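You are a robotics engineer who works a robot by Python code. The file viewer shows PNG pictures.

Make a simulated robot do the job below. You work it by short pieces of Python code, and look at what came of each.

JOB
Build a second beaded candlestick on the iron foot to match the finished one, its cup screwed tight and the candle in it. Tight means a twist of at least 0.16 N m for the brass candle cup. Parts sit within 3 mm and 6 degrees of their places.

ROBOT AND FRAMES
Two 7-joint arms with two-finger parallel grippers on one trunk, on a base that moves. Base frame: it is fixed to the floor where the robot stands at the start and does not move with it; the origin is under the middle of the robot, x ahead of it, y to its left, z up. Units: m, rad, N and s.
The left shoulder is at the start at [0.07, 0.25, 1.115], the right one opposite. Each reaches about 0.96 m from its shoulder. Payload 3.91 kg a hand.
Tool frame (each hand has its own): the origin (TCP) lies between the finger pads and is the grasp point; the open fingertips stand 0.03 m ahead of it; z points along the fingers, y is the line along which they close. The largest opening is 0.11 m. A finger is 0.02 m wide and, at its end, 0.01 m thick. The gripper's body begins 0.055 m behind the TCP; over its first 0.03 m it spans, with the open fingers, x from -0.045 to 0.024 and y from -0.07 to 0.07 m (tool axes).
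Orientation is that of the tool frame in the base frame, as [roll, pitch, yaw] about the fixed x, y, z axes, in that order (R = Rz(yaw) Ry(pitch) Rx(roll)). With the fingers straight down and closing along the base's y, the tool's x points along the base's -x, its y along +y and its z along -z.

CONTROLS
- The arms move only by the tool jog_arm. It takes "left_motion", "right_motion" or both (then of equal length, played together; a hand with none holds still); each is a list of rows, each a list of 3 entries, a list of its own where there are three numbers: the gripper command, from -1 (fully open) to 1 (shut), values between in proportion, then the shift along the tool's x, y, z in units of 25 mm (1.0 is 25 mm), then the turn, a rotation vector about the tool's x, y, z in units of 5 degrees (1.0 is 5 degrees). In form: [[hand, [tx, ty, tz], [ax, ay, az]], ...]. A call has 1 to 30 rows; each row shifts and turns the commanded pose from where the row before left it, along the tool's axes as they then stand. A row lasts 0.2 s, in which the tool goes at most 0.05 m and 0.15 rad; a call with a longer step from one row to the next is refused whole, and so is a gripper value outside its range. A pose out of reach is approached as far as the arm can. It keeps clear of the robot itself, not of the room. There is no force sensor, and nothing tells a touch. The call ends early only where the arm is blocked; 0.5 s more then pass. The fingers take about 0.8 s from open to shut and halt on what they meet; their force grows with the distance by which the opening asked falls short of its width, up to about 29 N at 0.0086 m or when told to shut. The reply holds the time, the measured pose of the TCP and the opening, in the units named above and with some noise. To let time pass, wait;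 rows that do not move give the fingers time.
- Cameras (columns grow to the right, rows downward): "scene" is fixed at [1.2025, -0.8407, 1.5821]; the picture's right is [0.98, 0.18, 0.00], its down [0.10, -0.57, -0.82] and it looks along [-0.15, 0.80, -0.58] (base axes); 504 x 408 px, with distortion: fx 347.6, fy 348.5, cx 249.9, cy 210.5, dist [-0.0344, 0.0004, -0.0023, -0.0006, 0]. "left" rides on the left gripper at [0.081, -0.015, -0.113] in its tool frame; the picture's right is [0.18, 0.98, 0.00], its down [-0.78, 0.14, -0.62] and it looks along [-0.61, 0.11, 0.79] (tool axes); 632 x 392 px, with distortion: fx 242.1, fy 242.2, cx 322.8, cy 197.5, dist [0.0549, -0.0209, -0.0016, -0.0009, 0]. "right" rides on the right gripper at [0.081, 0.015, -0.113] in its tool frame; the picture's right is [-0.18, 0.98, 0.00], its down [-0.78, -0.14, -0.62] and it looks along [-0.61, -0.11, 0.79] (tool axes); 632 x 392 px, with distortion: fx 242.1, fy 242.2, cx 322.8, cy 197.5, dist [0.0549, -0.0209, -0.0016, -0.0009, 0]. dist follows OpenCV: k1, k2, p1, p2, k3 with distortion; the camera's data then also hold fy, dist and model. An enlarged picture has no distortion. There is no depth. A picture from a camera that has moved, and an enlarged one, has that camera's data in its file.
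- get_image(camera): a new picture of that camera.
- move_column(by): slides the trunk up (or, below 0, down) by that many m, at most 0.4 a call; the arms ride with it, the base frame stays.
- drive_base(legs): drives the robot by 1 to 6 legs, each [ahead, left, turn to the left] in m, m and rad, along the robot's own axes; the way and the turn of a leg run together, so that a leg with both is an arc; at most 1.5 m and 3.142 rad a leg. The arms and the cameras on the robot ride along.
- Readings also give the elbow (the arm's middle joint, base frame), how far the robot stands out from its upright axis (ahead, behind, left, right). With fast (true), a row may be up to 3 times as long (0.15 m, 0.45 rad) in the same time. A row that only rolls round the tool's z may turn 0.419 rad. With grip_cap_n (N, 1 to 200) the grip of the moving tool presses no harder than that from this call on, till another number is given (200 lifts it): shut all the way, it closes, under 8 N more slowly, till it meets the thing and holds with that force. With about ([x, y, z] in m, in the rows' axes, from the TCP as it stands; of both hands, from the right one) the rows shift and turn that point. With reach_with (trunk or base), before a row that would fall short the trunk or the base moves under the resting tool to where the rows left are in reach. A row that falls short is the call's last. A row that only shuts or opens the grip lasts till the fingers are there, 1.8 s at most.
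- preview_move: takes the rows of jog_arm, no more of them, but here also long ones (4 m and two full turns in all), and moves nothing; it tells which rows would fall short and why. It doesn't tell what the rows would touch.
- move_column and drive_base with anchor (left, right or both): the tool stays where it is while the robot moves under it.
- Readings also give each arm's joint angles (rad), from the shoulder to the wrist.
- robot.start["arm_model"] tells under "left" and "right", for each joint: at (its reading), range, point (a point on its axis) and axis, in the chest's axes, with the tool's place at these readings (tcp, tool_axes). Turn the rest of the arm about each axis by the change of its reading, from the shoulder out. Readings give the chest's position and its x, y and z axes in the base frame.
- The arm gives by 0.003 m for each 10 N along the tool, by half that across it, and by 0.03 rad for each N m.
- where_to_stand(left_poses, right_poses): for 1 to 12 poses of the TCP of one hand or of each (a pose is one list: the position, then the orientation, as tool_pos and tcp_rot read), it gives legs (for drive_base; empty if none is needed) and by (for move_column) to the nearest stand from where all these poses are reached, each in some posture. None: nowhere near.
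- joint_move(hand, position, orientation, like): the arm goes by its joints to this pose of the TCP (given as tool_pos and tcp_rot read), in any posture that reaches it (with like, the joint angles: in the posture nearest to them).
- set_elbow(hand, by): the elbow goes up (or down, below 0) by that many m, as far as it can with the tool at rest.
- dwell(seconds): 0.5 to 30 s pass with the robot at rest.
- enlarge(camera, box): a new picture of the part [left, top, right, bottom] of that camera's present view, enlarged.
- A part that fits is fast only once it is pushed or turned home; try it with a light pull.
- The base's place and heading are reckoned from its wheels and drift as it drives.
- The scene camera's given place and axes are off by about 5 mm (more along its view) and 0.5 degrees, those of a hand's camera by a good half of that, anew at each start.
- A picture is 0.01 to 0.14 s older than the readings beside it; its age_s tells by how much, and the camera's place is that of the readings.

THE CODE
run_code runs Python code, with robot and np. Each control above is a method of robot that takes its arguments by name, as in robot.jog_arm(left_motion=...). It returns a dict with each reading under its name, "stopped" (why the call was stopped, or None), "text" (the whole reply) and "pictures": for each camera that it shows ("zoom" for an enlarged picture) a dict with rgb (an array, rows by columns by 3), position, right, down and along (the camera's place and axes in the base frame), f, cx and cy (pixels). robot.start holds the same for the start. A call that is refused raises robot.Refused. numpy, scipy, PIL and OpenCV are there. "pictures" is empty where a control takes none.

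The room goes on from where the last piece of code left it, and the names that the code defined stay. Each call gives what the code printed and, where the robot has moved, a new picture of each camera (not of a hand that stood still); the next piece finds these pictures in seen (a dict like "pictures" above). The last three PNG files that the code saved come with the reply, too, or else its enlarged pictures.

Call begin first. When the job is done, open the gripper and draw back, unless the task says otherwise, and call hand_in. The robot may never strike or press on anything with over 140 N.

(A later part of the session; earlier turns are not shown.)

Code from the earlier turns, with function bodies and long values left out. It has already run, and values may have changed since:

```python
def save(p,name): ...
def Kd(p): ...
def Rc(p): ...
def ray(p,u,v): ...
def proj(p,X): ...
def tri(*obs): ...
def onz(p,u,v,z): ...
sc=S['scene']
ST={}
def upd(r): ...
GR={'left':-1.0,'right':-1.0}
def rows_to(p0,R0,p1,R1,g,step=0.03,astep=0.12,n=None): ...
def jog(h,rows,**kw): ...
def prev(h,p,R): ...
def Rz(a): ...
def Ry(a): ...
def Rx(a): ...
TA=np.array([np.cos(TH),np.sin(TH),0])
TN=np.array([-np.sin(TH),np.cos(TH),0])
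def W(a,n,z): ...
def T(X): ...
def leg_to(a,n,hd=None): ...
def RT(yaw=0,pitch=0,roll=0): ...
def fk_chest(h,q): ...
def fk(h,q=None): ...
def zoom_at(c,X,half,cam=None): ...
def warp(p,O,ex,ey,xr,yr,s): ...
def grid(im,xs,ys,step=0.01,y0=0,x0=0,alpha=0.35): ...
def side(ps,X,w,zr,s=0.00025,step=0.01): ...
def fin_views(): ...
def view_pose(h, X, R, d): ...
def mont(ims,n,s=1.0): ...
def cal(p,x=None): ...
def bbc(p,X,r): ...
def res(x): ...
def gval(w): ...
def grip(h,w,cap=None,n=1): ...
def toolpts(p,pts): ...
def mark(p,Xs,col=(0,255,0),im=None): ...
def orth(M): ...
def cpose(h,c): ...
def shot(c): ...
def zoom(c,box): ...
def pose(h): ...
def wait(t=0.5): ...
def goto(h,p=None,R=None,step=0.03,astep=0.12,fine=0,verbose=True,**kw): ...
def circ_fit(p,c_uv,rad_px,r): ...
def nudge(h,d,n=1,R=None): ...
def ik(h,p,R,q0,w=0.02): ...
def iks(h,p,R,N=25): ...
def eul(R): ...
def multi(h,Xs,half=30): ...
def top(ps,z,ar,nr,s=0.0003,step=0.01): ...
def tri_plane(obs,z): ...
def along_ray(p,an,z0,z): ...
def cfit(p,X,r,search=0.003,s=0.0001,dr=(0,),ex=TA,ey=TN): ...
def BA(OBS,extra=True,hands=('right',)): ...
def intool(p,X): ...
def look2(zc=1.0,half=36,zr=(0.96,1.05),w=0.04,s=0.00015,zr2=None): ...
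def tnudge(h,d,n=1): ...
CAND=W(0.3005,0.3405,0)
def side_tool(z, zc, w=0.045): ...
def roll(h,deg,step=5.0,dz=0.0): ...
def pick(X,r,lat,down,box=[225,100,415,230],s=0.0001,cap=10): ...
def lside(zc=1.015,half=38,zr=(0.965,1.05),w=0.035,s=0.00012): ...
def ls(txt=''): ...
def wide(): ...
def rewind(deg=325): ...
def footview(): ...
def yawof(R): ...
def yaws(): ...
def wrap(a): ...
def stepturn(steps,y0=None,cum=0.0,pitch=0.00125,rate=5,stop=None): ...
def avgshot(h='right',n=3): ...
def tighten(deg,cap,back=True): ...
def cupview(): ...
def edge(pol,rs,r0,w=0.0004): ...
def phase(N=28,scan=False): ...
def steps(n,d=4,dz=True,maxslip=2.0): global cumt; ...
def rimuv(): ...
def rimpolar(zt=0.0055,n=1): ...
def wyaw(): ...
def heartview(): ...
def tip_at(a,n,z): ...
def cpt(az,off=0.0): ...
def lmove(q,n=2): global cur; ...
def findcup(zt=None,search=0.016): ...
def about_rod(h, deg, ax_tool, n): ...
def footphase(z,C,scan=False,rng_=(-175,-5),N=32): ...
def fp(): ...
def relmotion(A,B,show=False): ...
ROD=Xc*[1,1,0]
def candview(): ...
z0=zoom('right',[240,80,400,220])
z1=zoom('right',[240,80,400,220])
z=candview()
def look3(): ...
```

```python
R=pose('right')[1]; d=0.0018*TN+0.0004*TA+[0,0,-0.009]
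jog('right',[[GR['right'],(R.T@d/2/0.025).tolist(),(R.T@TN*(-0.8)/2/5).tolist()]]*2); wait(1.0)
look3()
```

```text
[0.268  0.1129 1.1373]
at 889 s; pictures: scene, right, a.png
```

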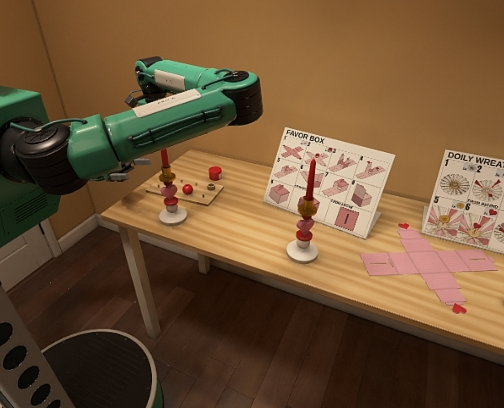

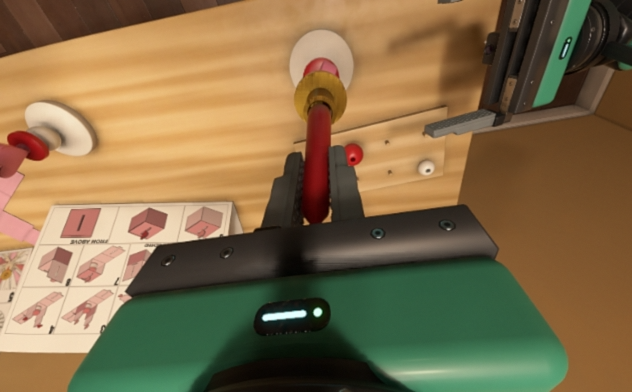

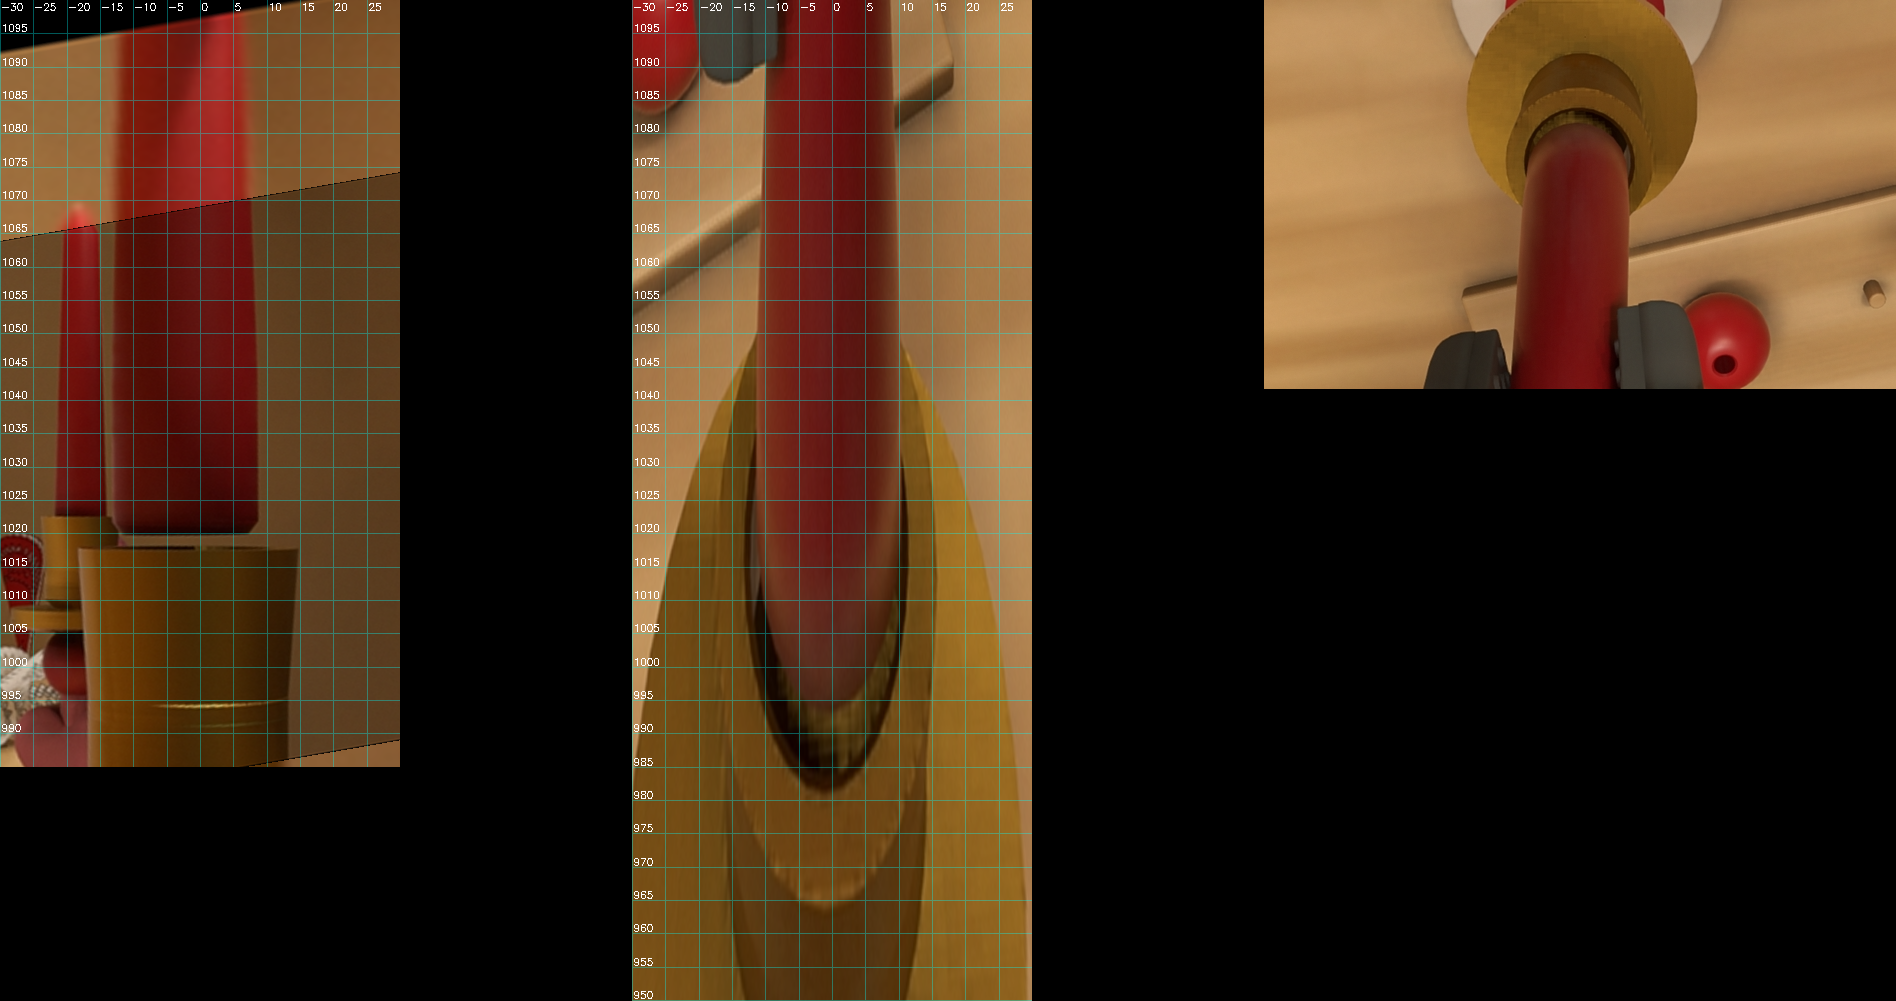

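```python
nudge('right',-0.0004*TN-0.0003*TA,1); nudge('right',[0,0,-0.014],7); wait(0.8)
look3()
zs=zoom('scene',[283,150,333,222]); 
FINs=onz(sc,302,250,0.815); print(T(FINs))
save(side([zs],FINs*[1,1,0],0.04,(0.96,1.17),0.00025,0.005),'b.png')
```

```text
[0.2689 0.1129 1.1227]
[0.76   0.1212 0.815 ]
at 892 s; pictures: scene, right, a.png, b.png
```

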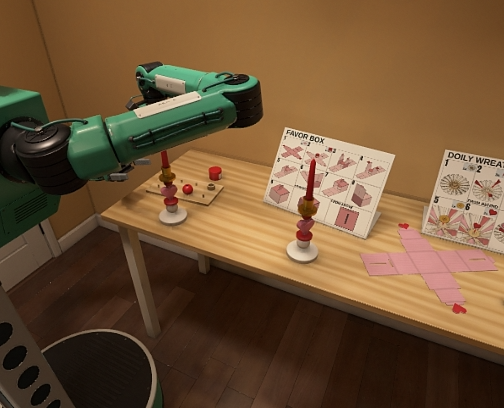

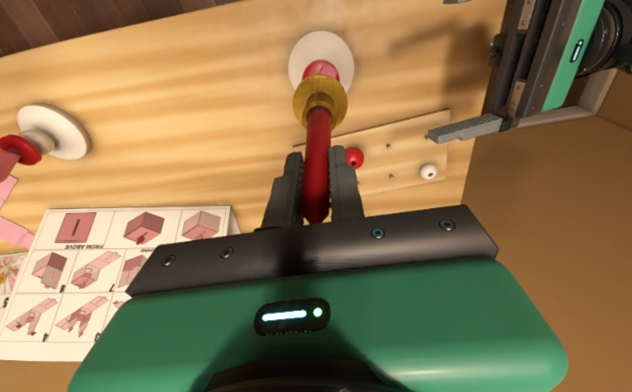

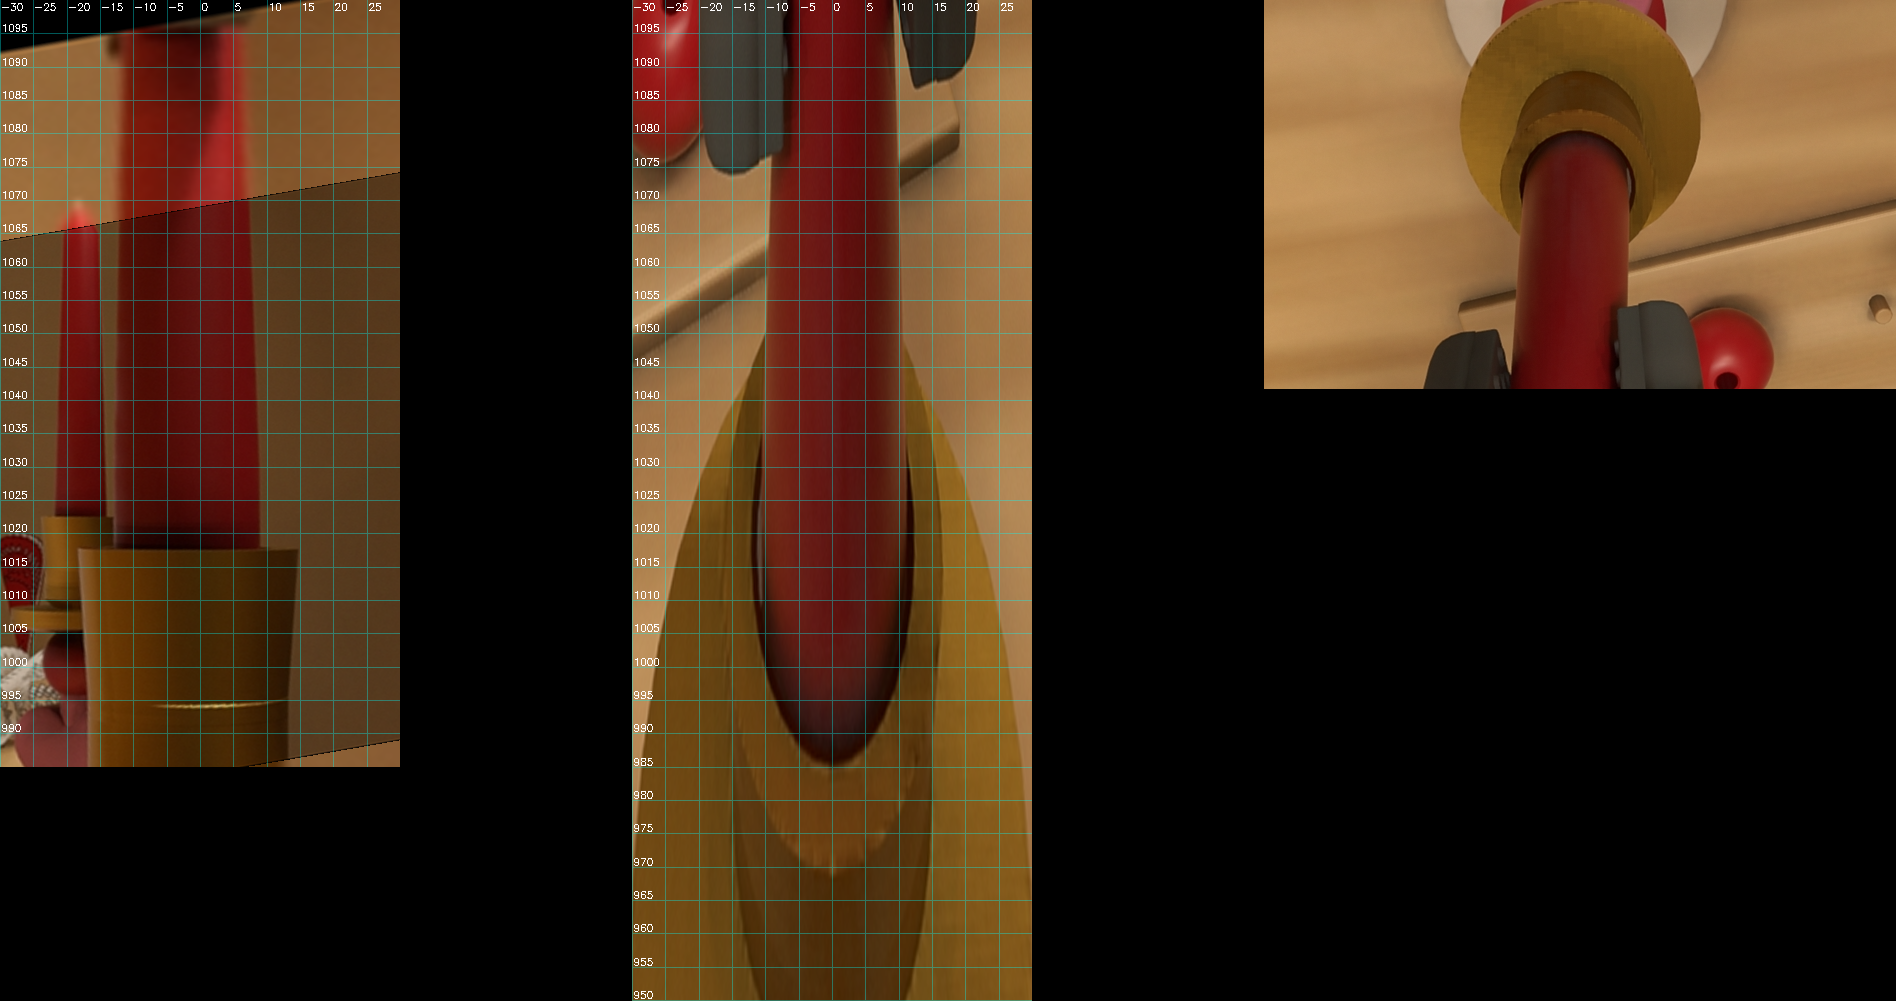

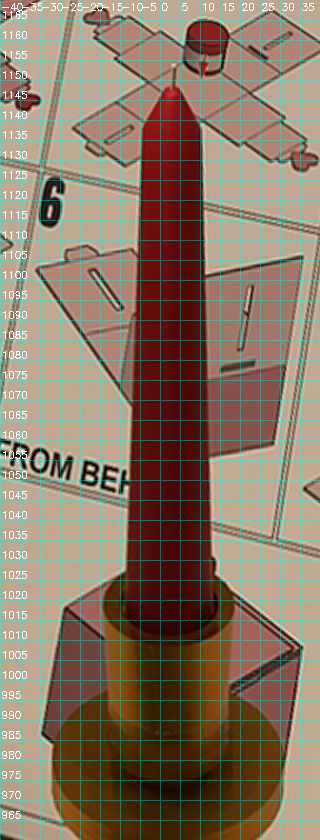

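```python
import inspect
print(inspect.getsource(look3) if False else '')
print(pose('right'), T(pose('right')[0]))
print(pose('left'), T(pose('left')[0]))
look3()
```

```text
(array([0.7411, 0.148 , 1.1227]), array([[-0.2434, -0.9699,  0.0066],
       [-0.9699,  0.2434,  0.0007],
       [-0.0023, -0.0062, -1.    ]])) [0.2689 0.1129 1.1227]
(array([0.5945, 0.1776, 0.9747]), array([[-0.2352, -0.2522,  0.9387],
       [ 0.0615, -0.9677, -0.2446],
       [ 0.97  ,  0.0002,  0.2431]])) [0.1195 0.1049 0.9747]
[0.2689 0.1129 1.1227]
at 892 s; pictures: a.png
```

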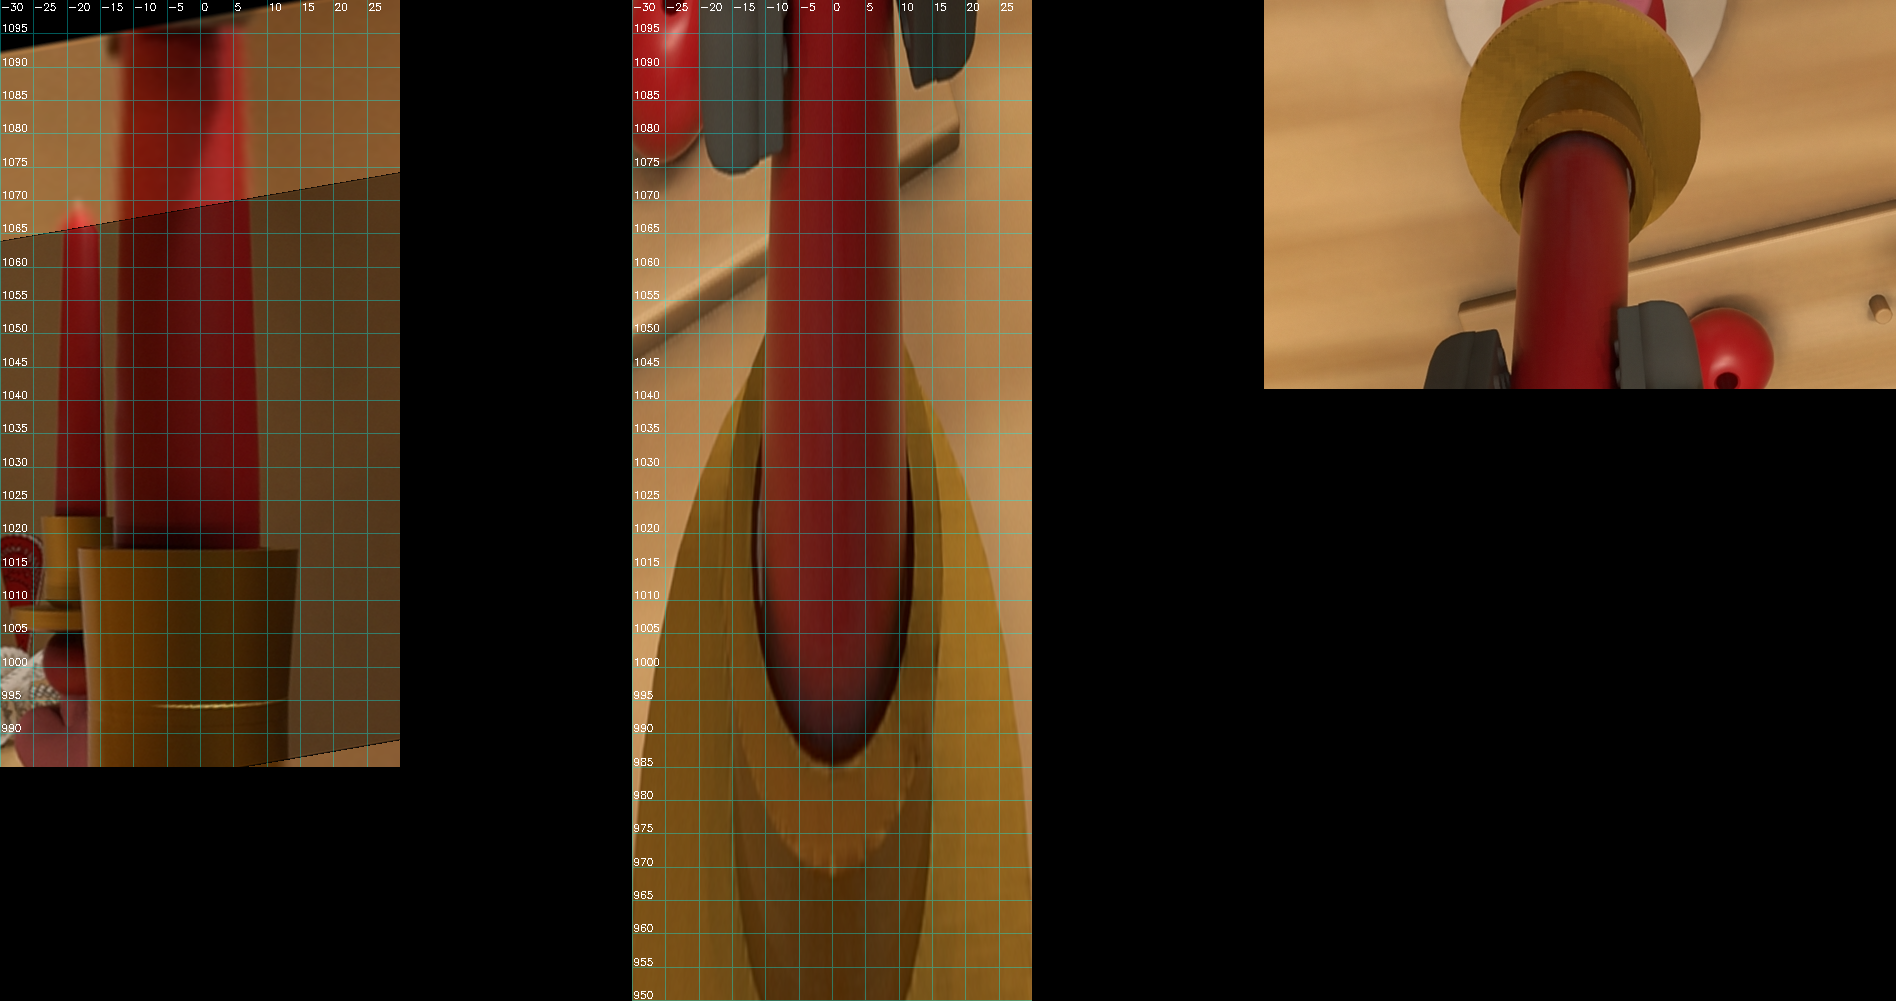

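```python
def zavg(h='right',n=3):
    return np.mean([T(pose(h)[0]) for i in range(n)],axis=0)
print('start',zavg())
for i in range(4):
    r=nudge('right',np.array([0,0,-0.002]),1)
    print(i,zavg(), None if r is None else type(r))
look3()
```

```text
start [0.2689 0.1129 1.1227]
0 [0.268  0.112  1.1208] <class 'dict'>
1 [0.2691 0.1127 1.1171] <class 'dict'>
2 [0.268  0.1125 1.1169] <class 'dict'>
3 [0.2694 0.1125 1.1135] <class 'dict'>
[0.2694 0.1125 1.1135]
at 895 s; pictures: scene, right, a.png
```

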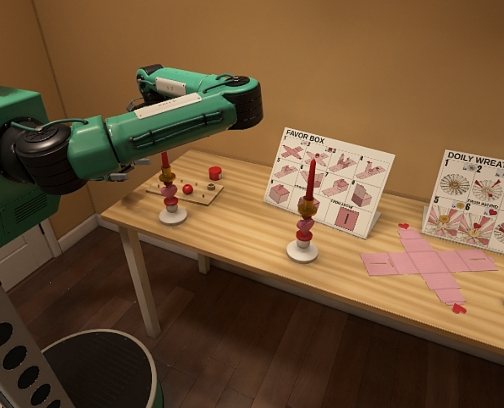

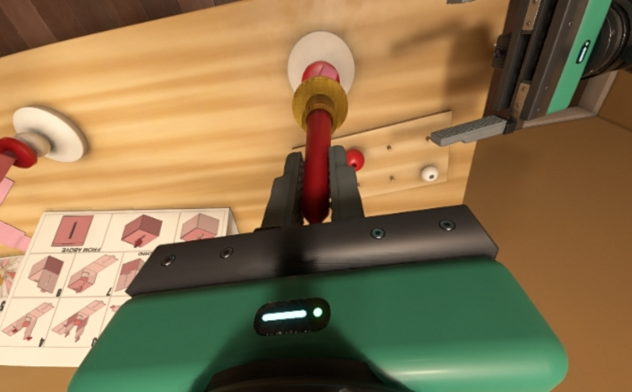

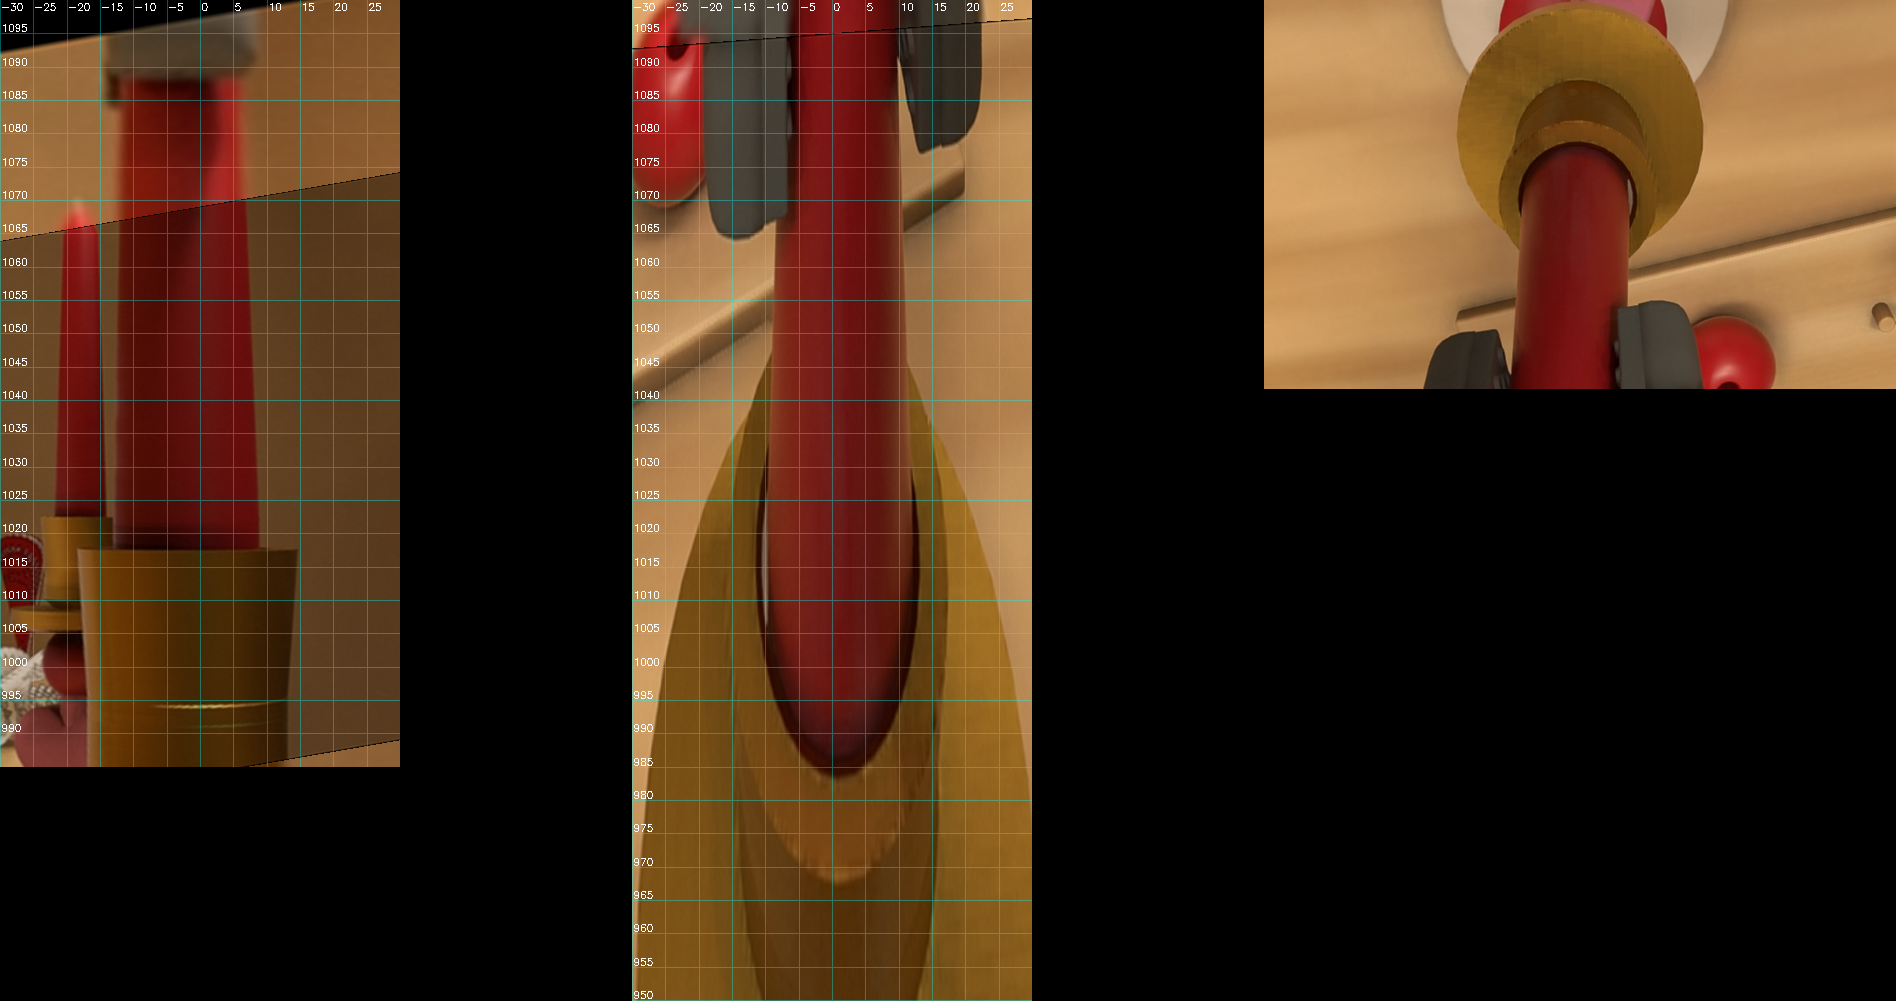

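```python
cL=shot('left')
u,v=proj(cL,ROD+[0,0,1.085])[0]; print(u,v)
boxL=[u-40,max(0,v-20),u+40,max(0,v-20)+60]
boxR=[275,140,365,230]
ims=[];ims2=[]
def rec():
    a=zoom('left',boxL); b=zoom('right',boxR); ims.append(a['rgb']); ims2.append(b['rgb']); print(T(b['tp']), ST.get('right_tool_pos'))
rec()
for i in range(3):
    nudge('right',np.array([0,0,-0.001]),1); rec()
save(mont(ims+ims2,4),'a.png')
```

```text
335.1513397636271 16.49759518754155
[0.2694 0.1125 1.1135] [0.7401, 0.1465, 1.1141]
[0.2679 0.1117 1.1131] [0.741, 0.1473, 1.1129]
[0.2681 0.1118 1.1128] [0.7413, 0.1473, 1.1126]
[0.2684 0.1116 1.1134] [0.7414, 0.1473, 1.1125]
at 896 s; pictures: scene
```

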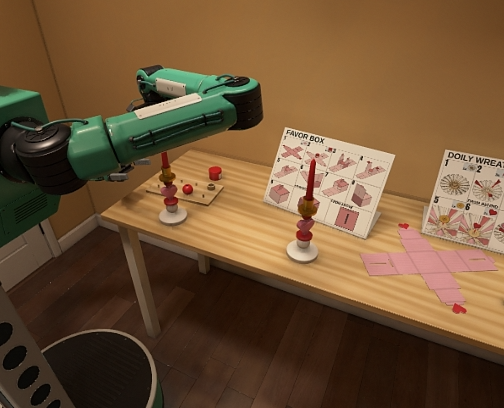

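```python
save(mont(ims+ims2,4),'b.png'); print([i.shape for i in ims+ims2])
```

```text
[(389, 632, 3), (389, 632, 3), (389, 632, 3), (389, 632, 3), (389, 632, 3), (389, 632, 3), (389, 632, 3), (389, 632, 3)]
at 896 s; pictures: none, as the robot has not moved
```

```python
import cv2
sm=[cv2.resize(i,(474,292),interpolation=cv2.INTER_AREA) for i in ims+ims2]
m=np.vstack([np.hstack(sm[:4]),np.hstack(sm[4:])]); save(m,'a.png')
```

```text
at 896 s; pictures: a.png
```

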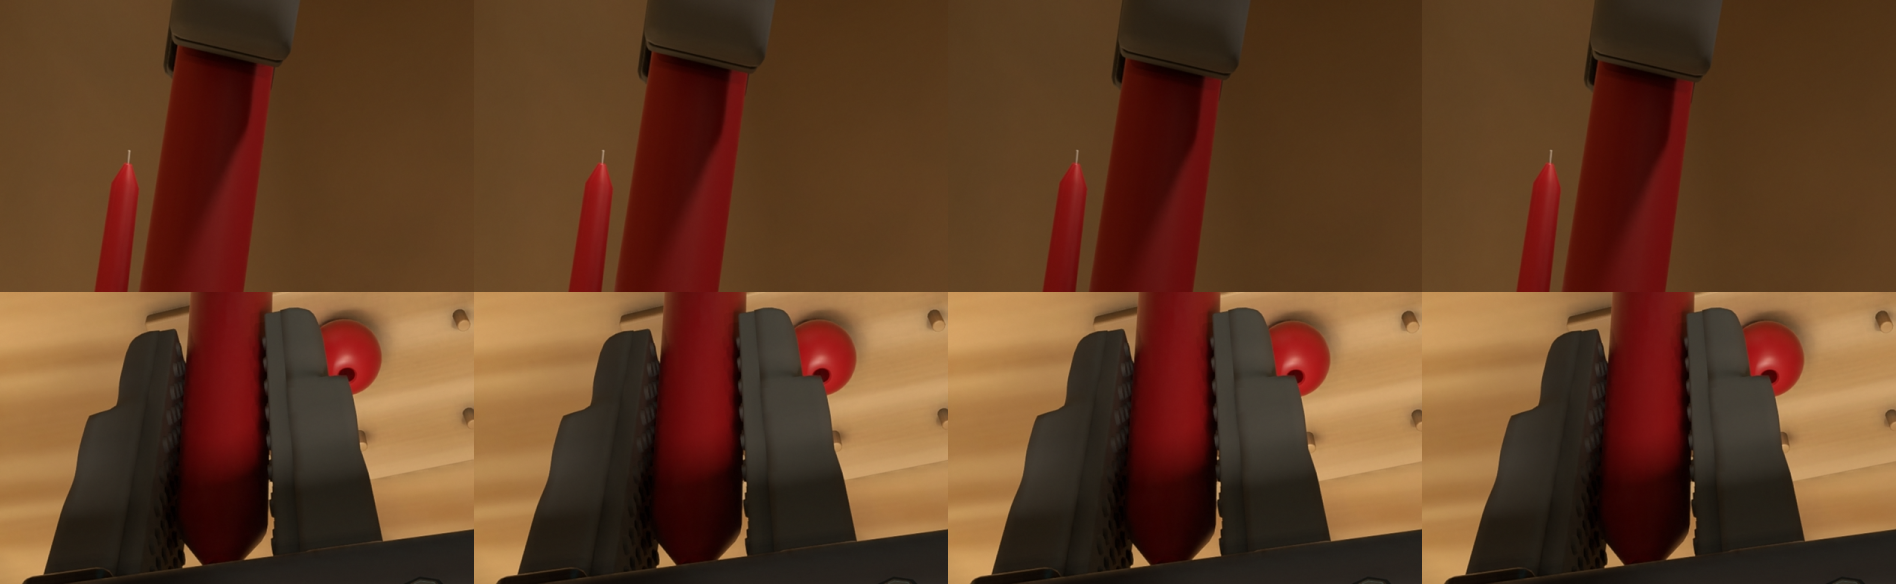

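```python
ims=ims[-1:];ims2=ims2[-1:]
for i in range(2):
    nudge('right',np.array([0,0,-0.001]),1); rec()
wait(0.5); rec()
def show():
    sm=[cv2.resize(i,(474,292),interpolation=cv2.INTER_AREA) for i in ims[-4:]+ims2[-4:]]
    n=len(sm)//2
    save(np.vstack([np.hstack(sm[:n]),np.hstack(sm[n:])]),'a.png')
show()
def sh(a,b,box):
    x0,y0,x1,y1=box
    A=cv2.cvtColor(a,cv2.COLOR_RGB2GRAY).astype(np.float32); B=cv2.cvtColor(b,cv2.COLOR_RGB2GRAY).astype(np.float32)
    r=cv2.matchTemplate(B,A[y0:y1,x0:x1],cv2.TM_CCOEFF_NORMED); _,m,_,l=cv2.minMaxLoc(r); return (l[0]-x0,l[1]-y0,round(m,3))
for k in range(1,4): print(sh(ims[0],ims[k],(200,40,410,140)), sh(ims2[0],ims2[k],(260,300,340,365)))
```

```text
[0.2684 0.1116 1.1134] [0.7415, 0.1473, 1.1125]
[0.2684 0.1115 1.1133] [0.7415, 0.1472, 1.1125]
[0.2684 0.1116 1.1134] [0.7415, 0.1473, 1.1125]
(-1, 2, 0.992) (0, 0, 0.999)
(-2, 2, 0.996) (0, 0, 0.999)
(-2, 2, 0.996) (0, 0, 0.999)
at 898 s; pictures: scene, a.png
```

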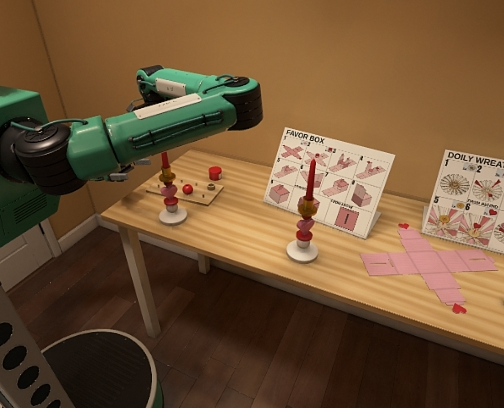

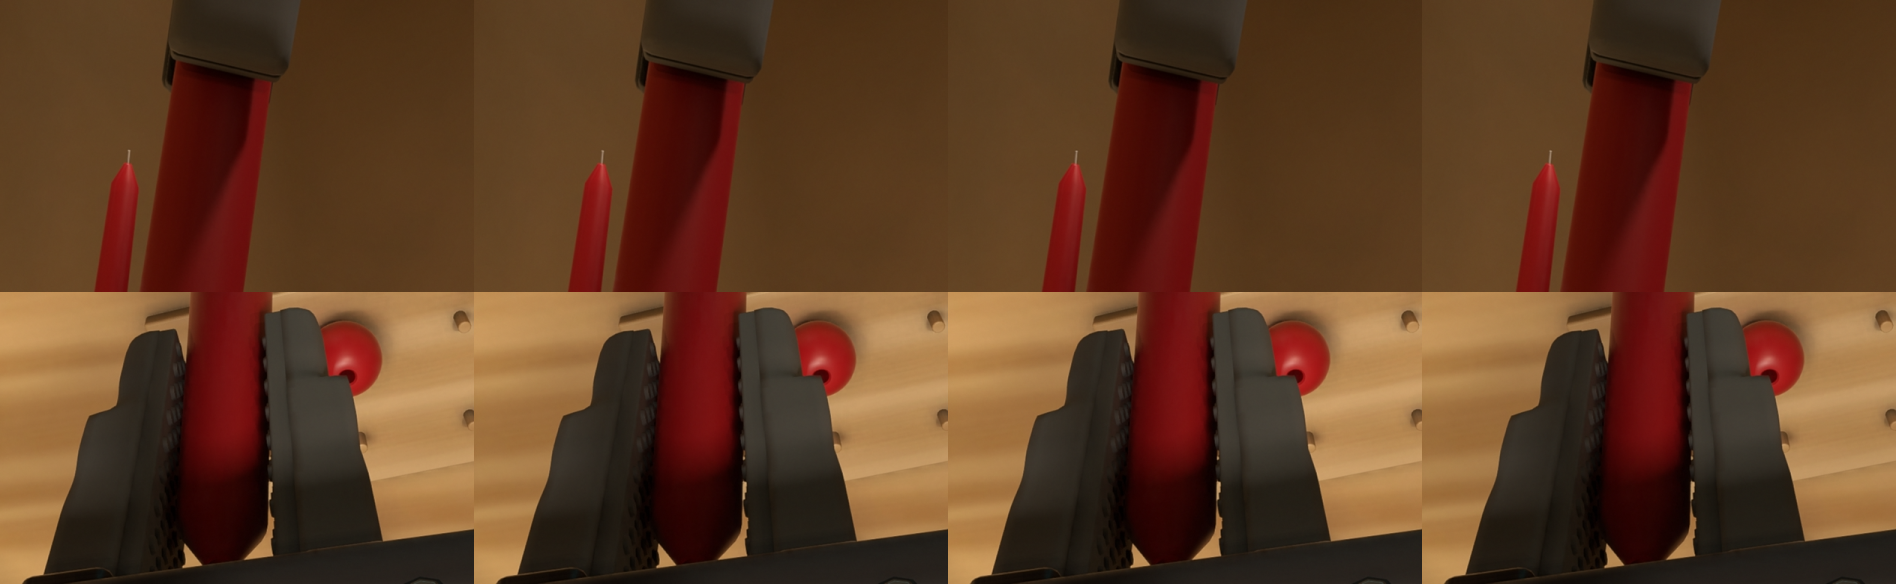

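```python
ims=ims[-1:];ims2=ims2[-1:]
boxF=None
u,v=proj(cL,ROD+[0,0,1.018])[0]; boxC=[u-40,v-25,u+40,v+25]
cups=[zoom('left',boxC)['rgb']]
for d in (0.002,0.001,0.001):
    nudge('right',np.array([0,0,d]),1); rec(); cups.append(zoom('left',boxC)['rgb'])
for k in range(1,4): print(sh(ims[0],ims[k],(200,40,410,140)), sh(ims2[0],ims2[k],(260,300,340,365)), sh(cups[0],cups[k],(120,150,500,300)))
sm=[cv2.resize(i,(474,292),interpolation=cv2.INTER_AREA) for i in ims+ims2+cups]
save(np.vstack([np.hstack(sm[:4]),np.hstack(sm[4:8]),np.hstack(sm[8:])]),'a.png')
```

```text
[0.2683 0.1117 1.1134] [0.7415, 0.1474, 1.1125]
[0.2685 0.1119 1.1135] [0.7412, 0.1477, 1.1125]
[0.2695 0.1104 1.1121] [0.7408, 0.1482, 1.1136]
(0, 0, 0.998) (0, 0, 0.999) (0, 0, 0.997)
(1, -1, 0.995) (0, 0, 0.999) (1, 0, 0.98)
(3, 0, 0.995) (0, 0, 0.997) (2, 1, 0.971)
at 899 s; pictures: scene, a.png
```

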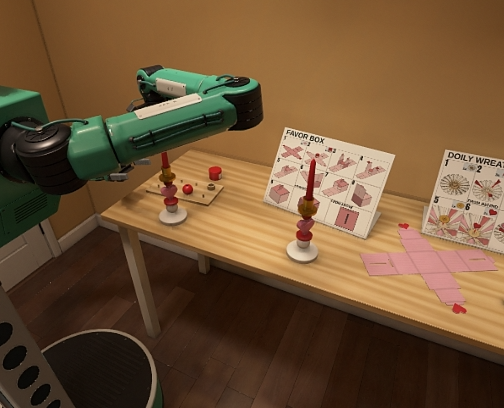

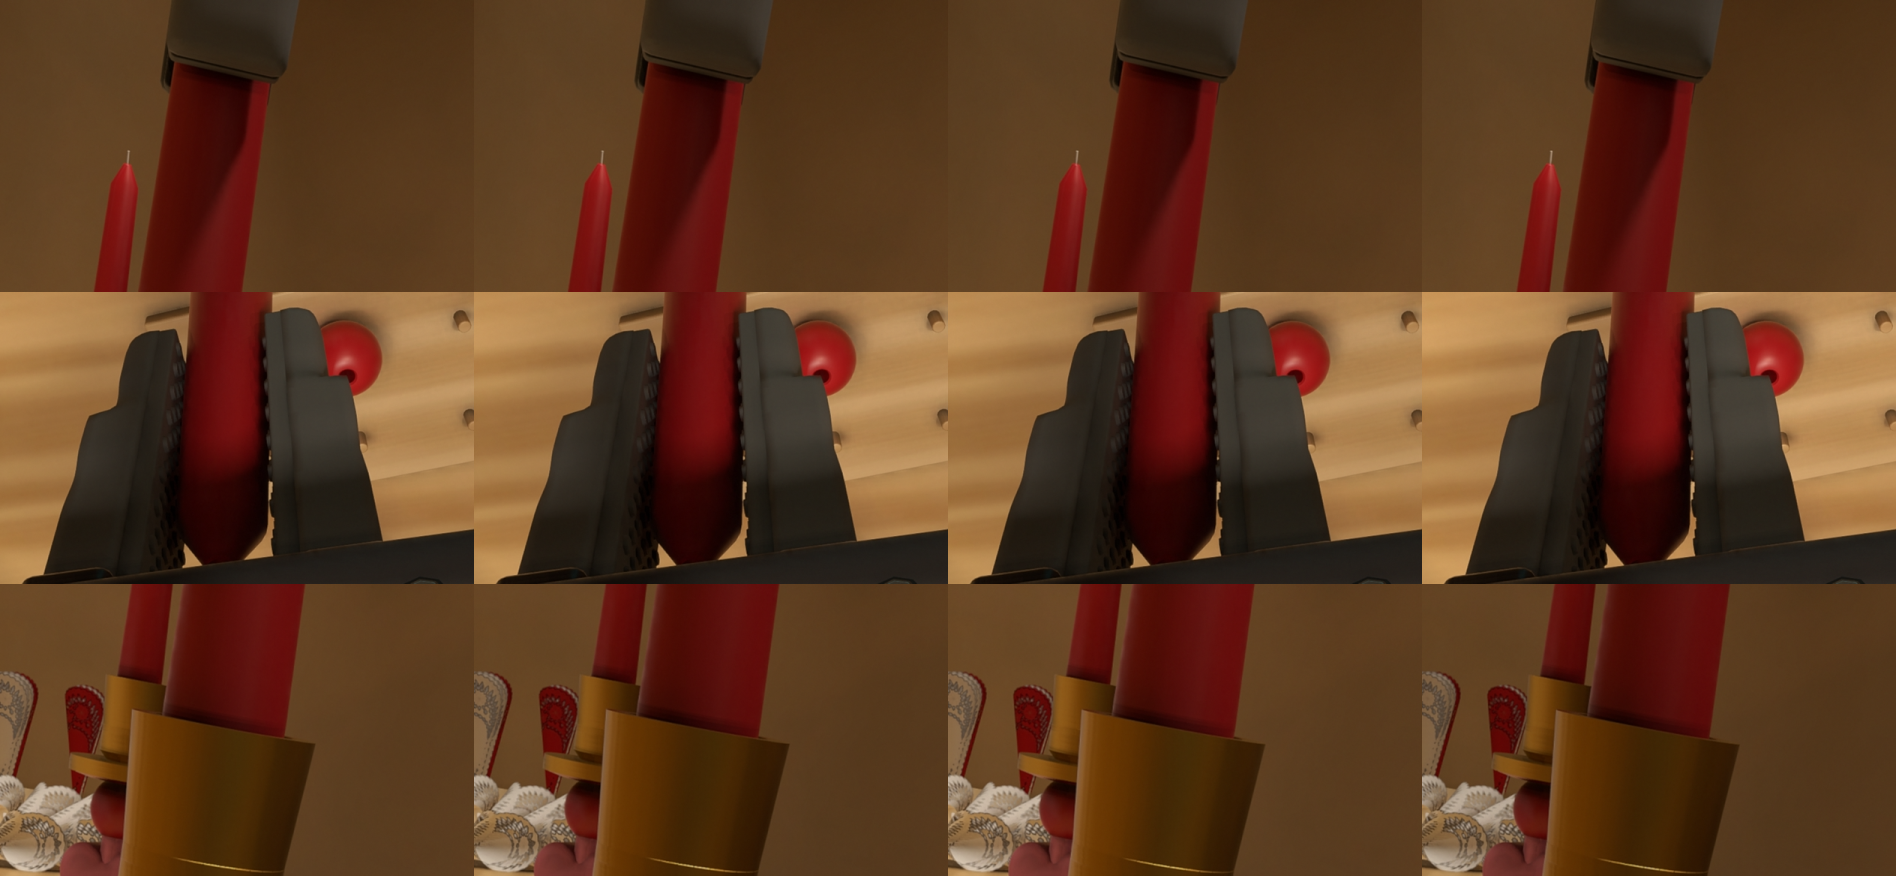

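```python
ims=ims[-1:];ims2=ims2[-1:];cups=cups[-1:]
for d,n in ((-0.004,2),(-0.001,1),(-0.001,1)):
    nudge('right',np.array([0,0,d]),n); rec(); cups.append(zoom('left',boxC)['rgb'])
for k in range(1,4): print(sh(ims[0],ims[k],(200,40,410,140)), sh(ims2[0],ims2[k],(260,300,340,365)), sh(cups[0],cups[k],(120,150,500,300)))
sm=[cv2.resize(i,(474,292),interpolation=cv2.INTER_AREA) for i in ims+ims2+cups]
save(np.vstack([np.hstack(sm[:4]),np.hstack(sm[4:8]),np.hstack(sm[8:])]),'a.png')
```

```text
[0.2696 0.1103 1.1119] [0.7409, 0.1482, 1.1135]
[0.2695 0.1104 1.1119] [0.7409, 0.1483, 1.1135]
[0.2684 0.1115 1.1121] [0.7401, 0.1465, 1.1125]
(0, 3, 0.992) (0, 0, 0.995) (-3, 0, 0.961)
(0, 1, 0.994) (0, 0, 0.995) (-3, -1, 0.964)
(-1, 4, 0.994) (1, 0, 0.993) (-3, 0, 0.965)
at 901 s; pictures: scene, a.png
```

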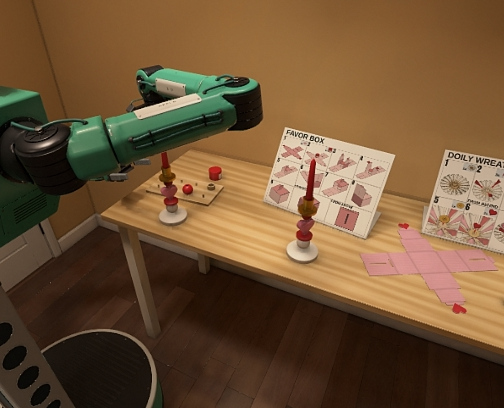

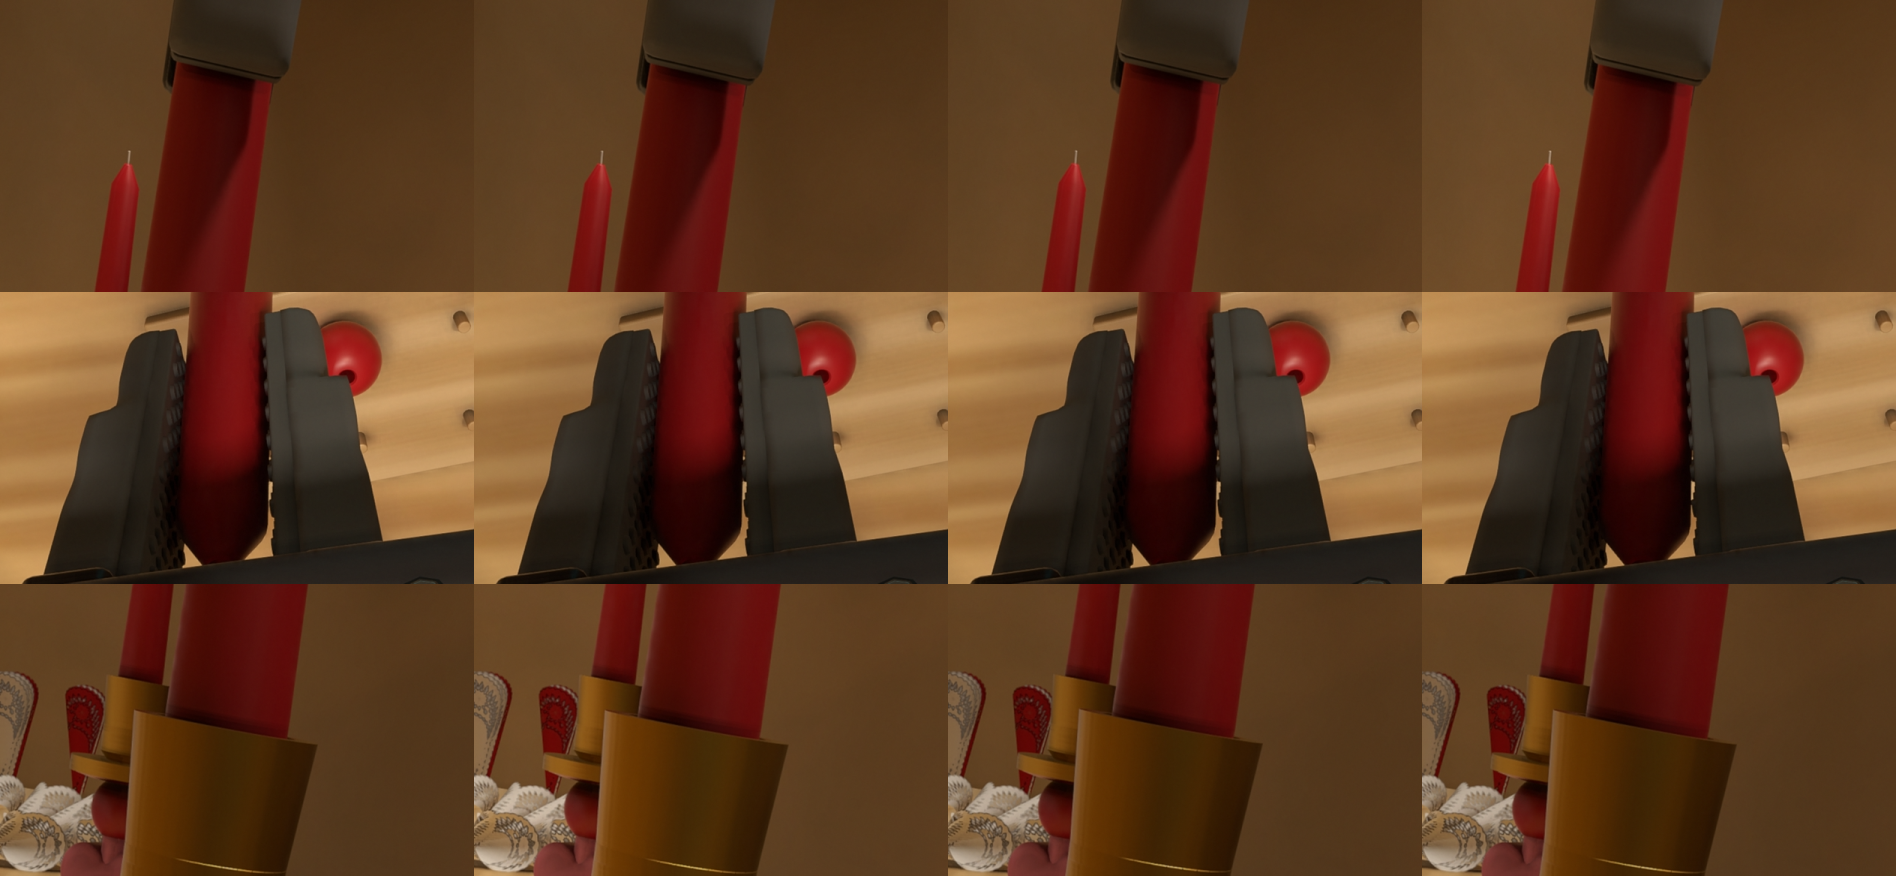

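```python
nudge('right',np.array([0,0,0.004]),2)
grip('right',0.05); wait(0.5)
print(ST['right_opening'])
rec()
R0=pose('right')[1]
nudge('right',np.array([0,0,0.03]),4)
nudge('right',np.array([0,0,0.08]),5)
print(T(pose('right')[0]))
look3()
```

```text
right opening 0.0502
0.0502
[0.2691 0.1114 1.1113] [0.7406, 0.147, 1.1117]
[0.2703 0.1095 1.2216]
[0.2703 0.1095 1.2216]
at 905 s; pictures: scene, right, a.png
```

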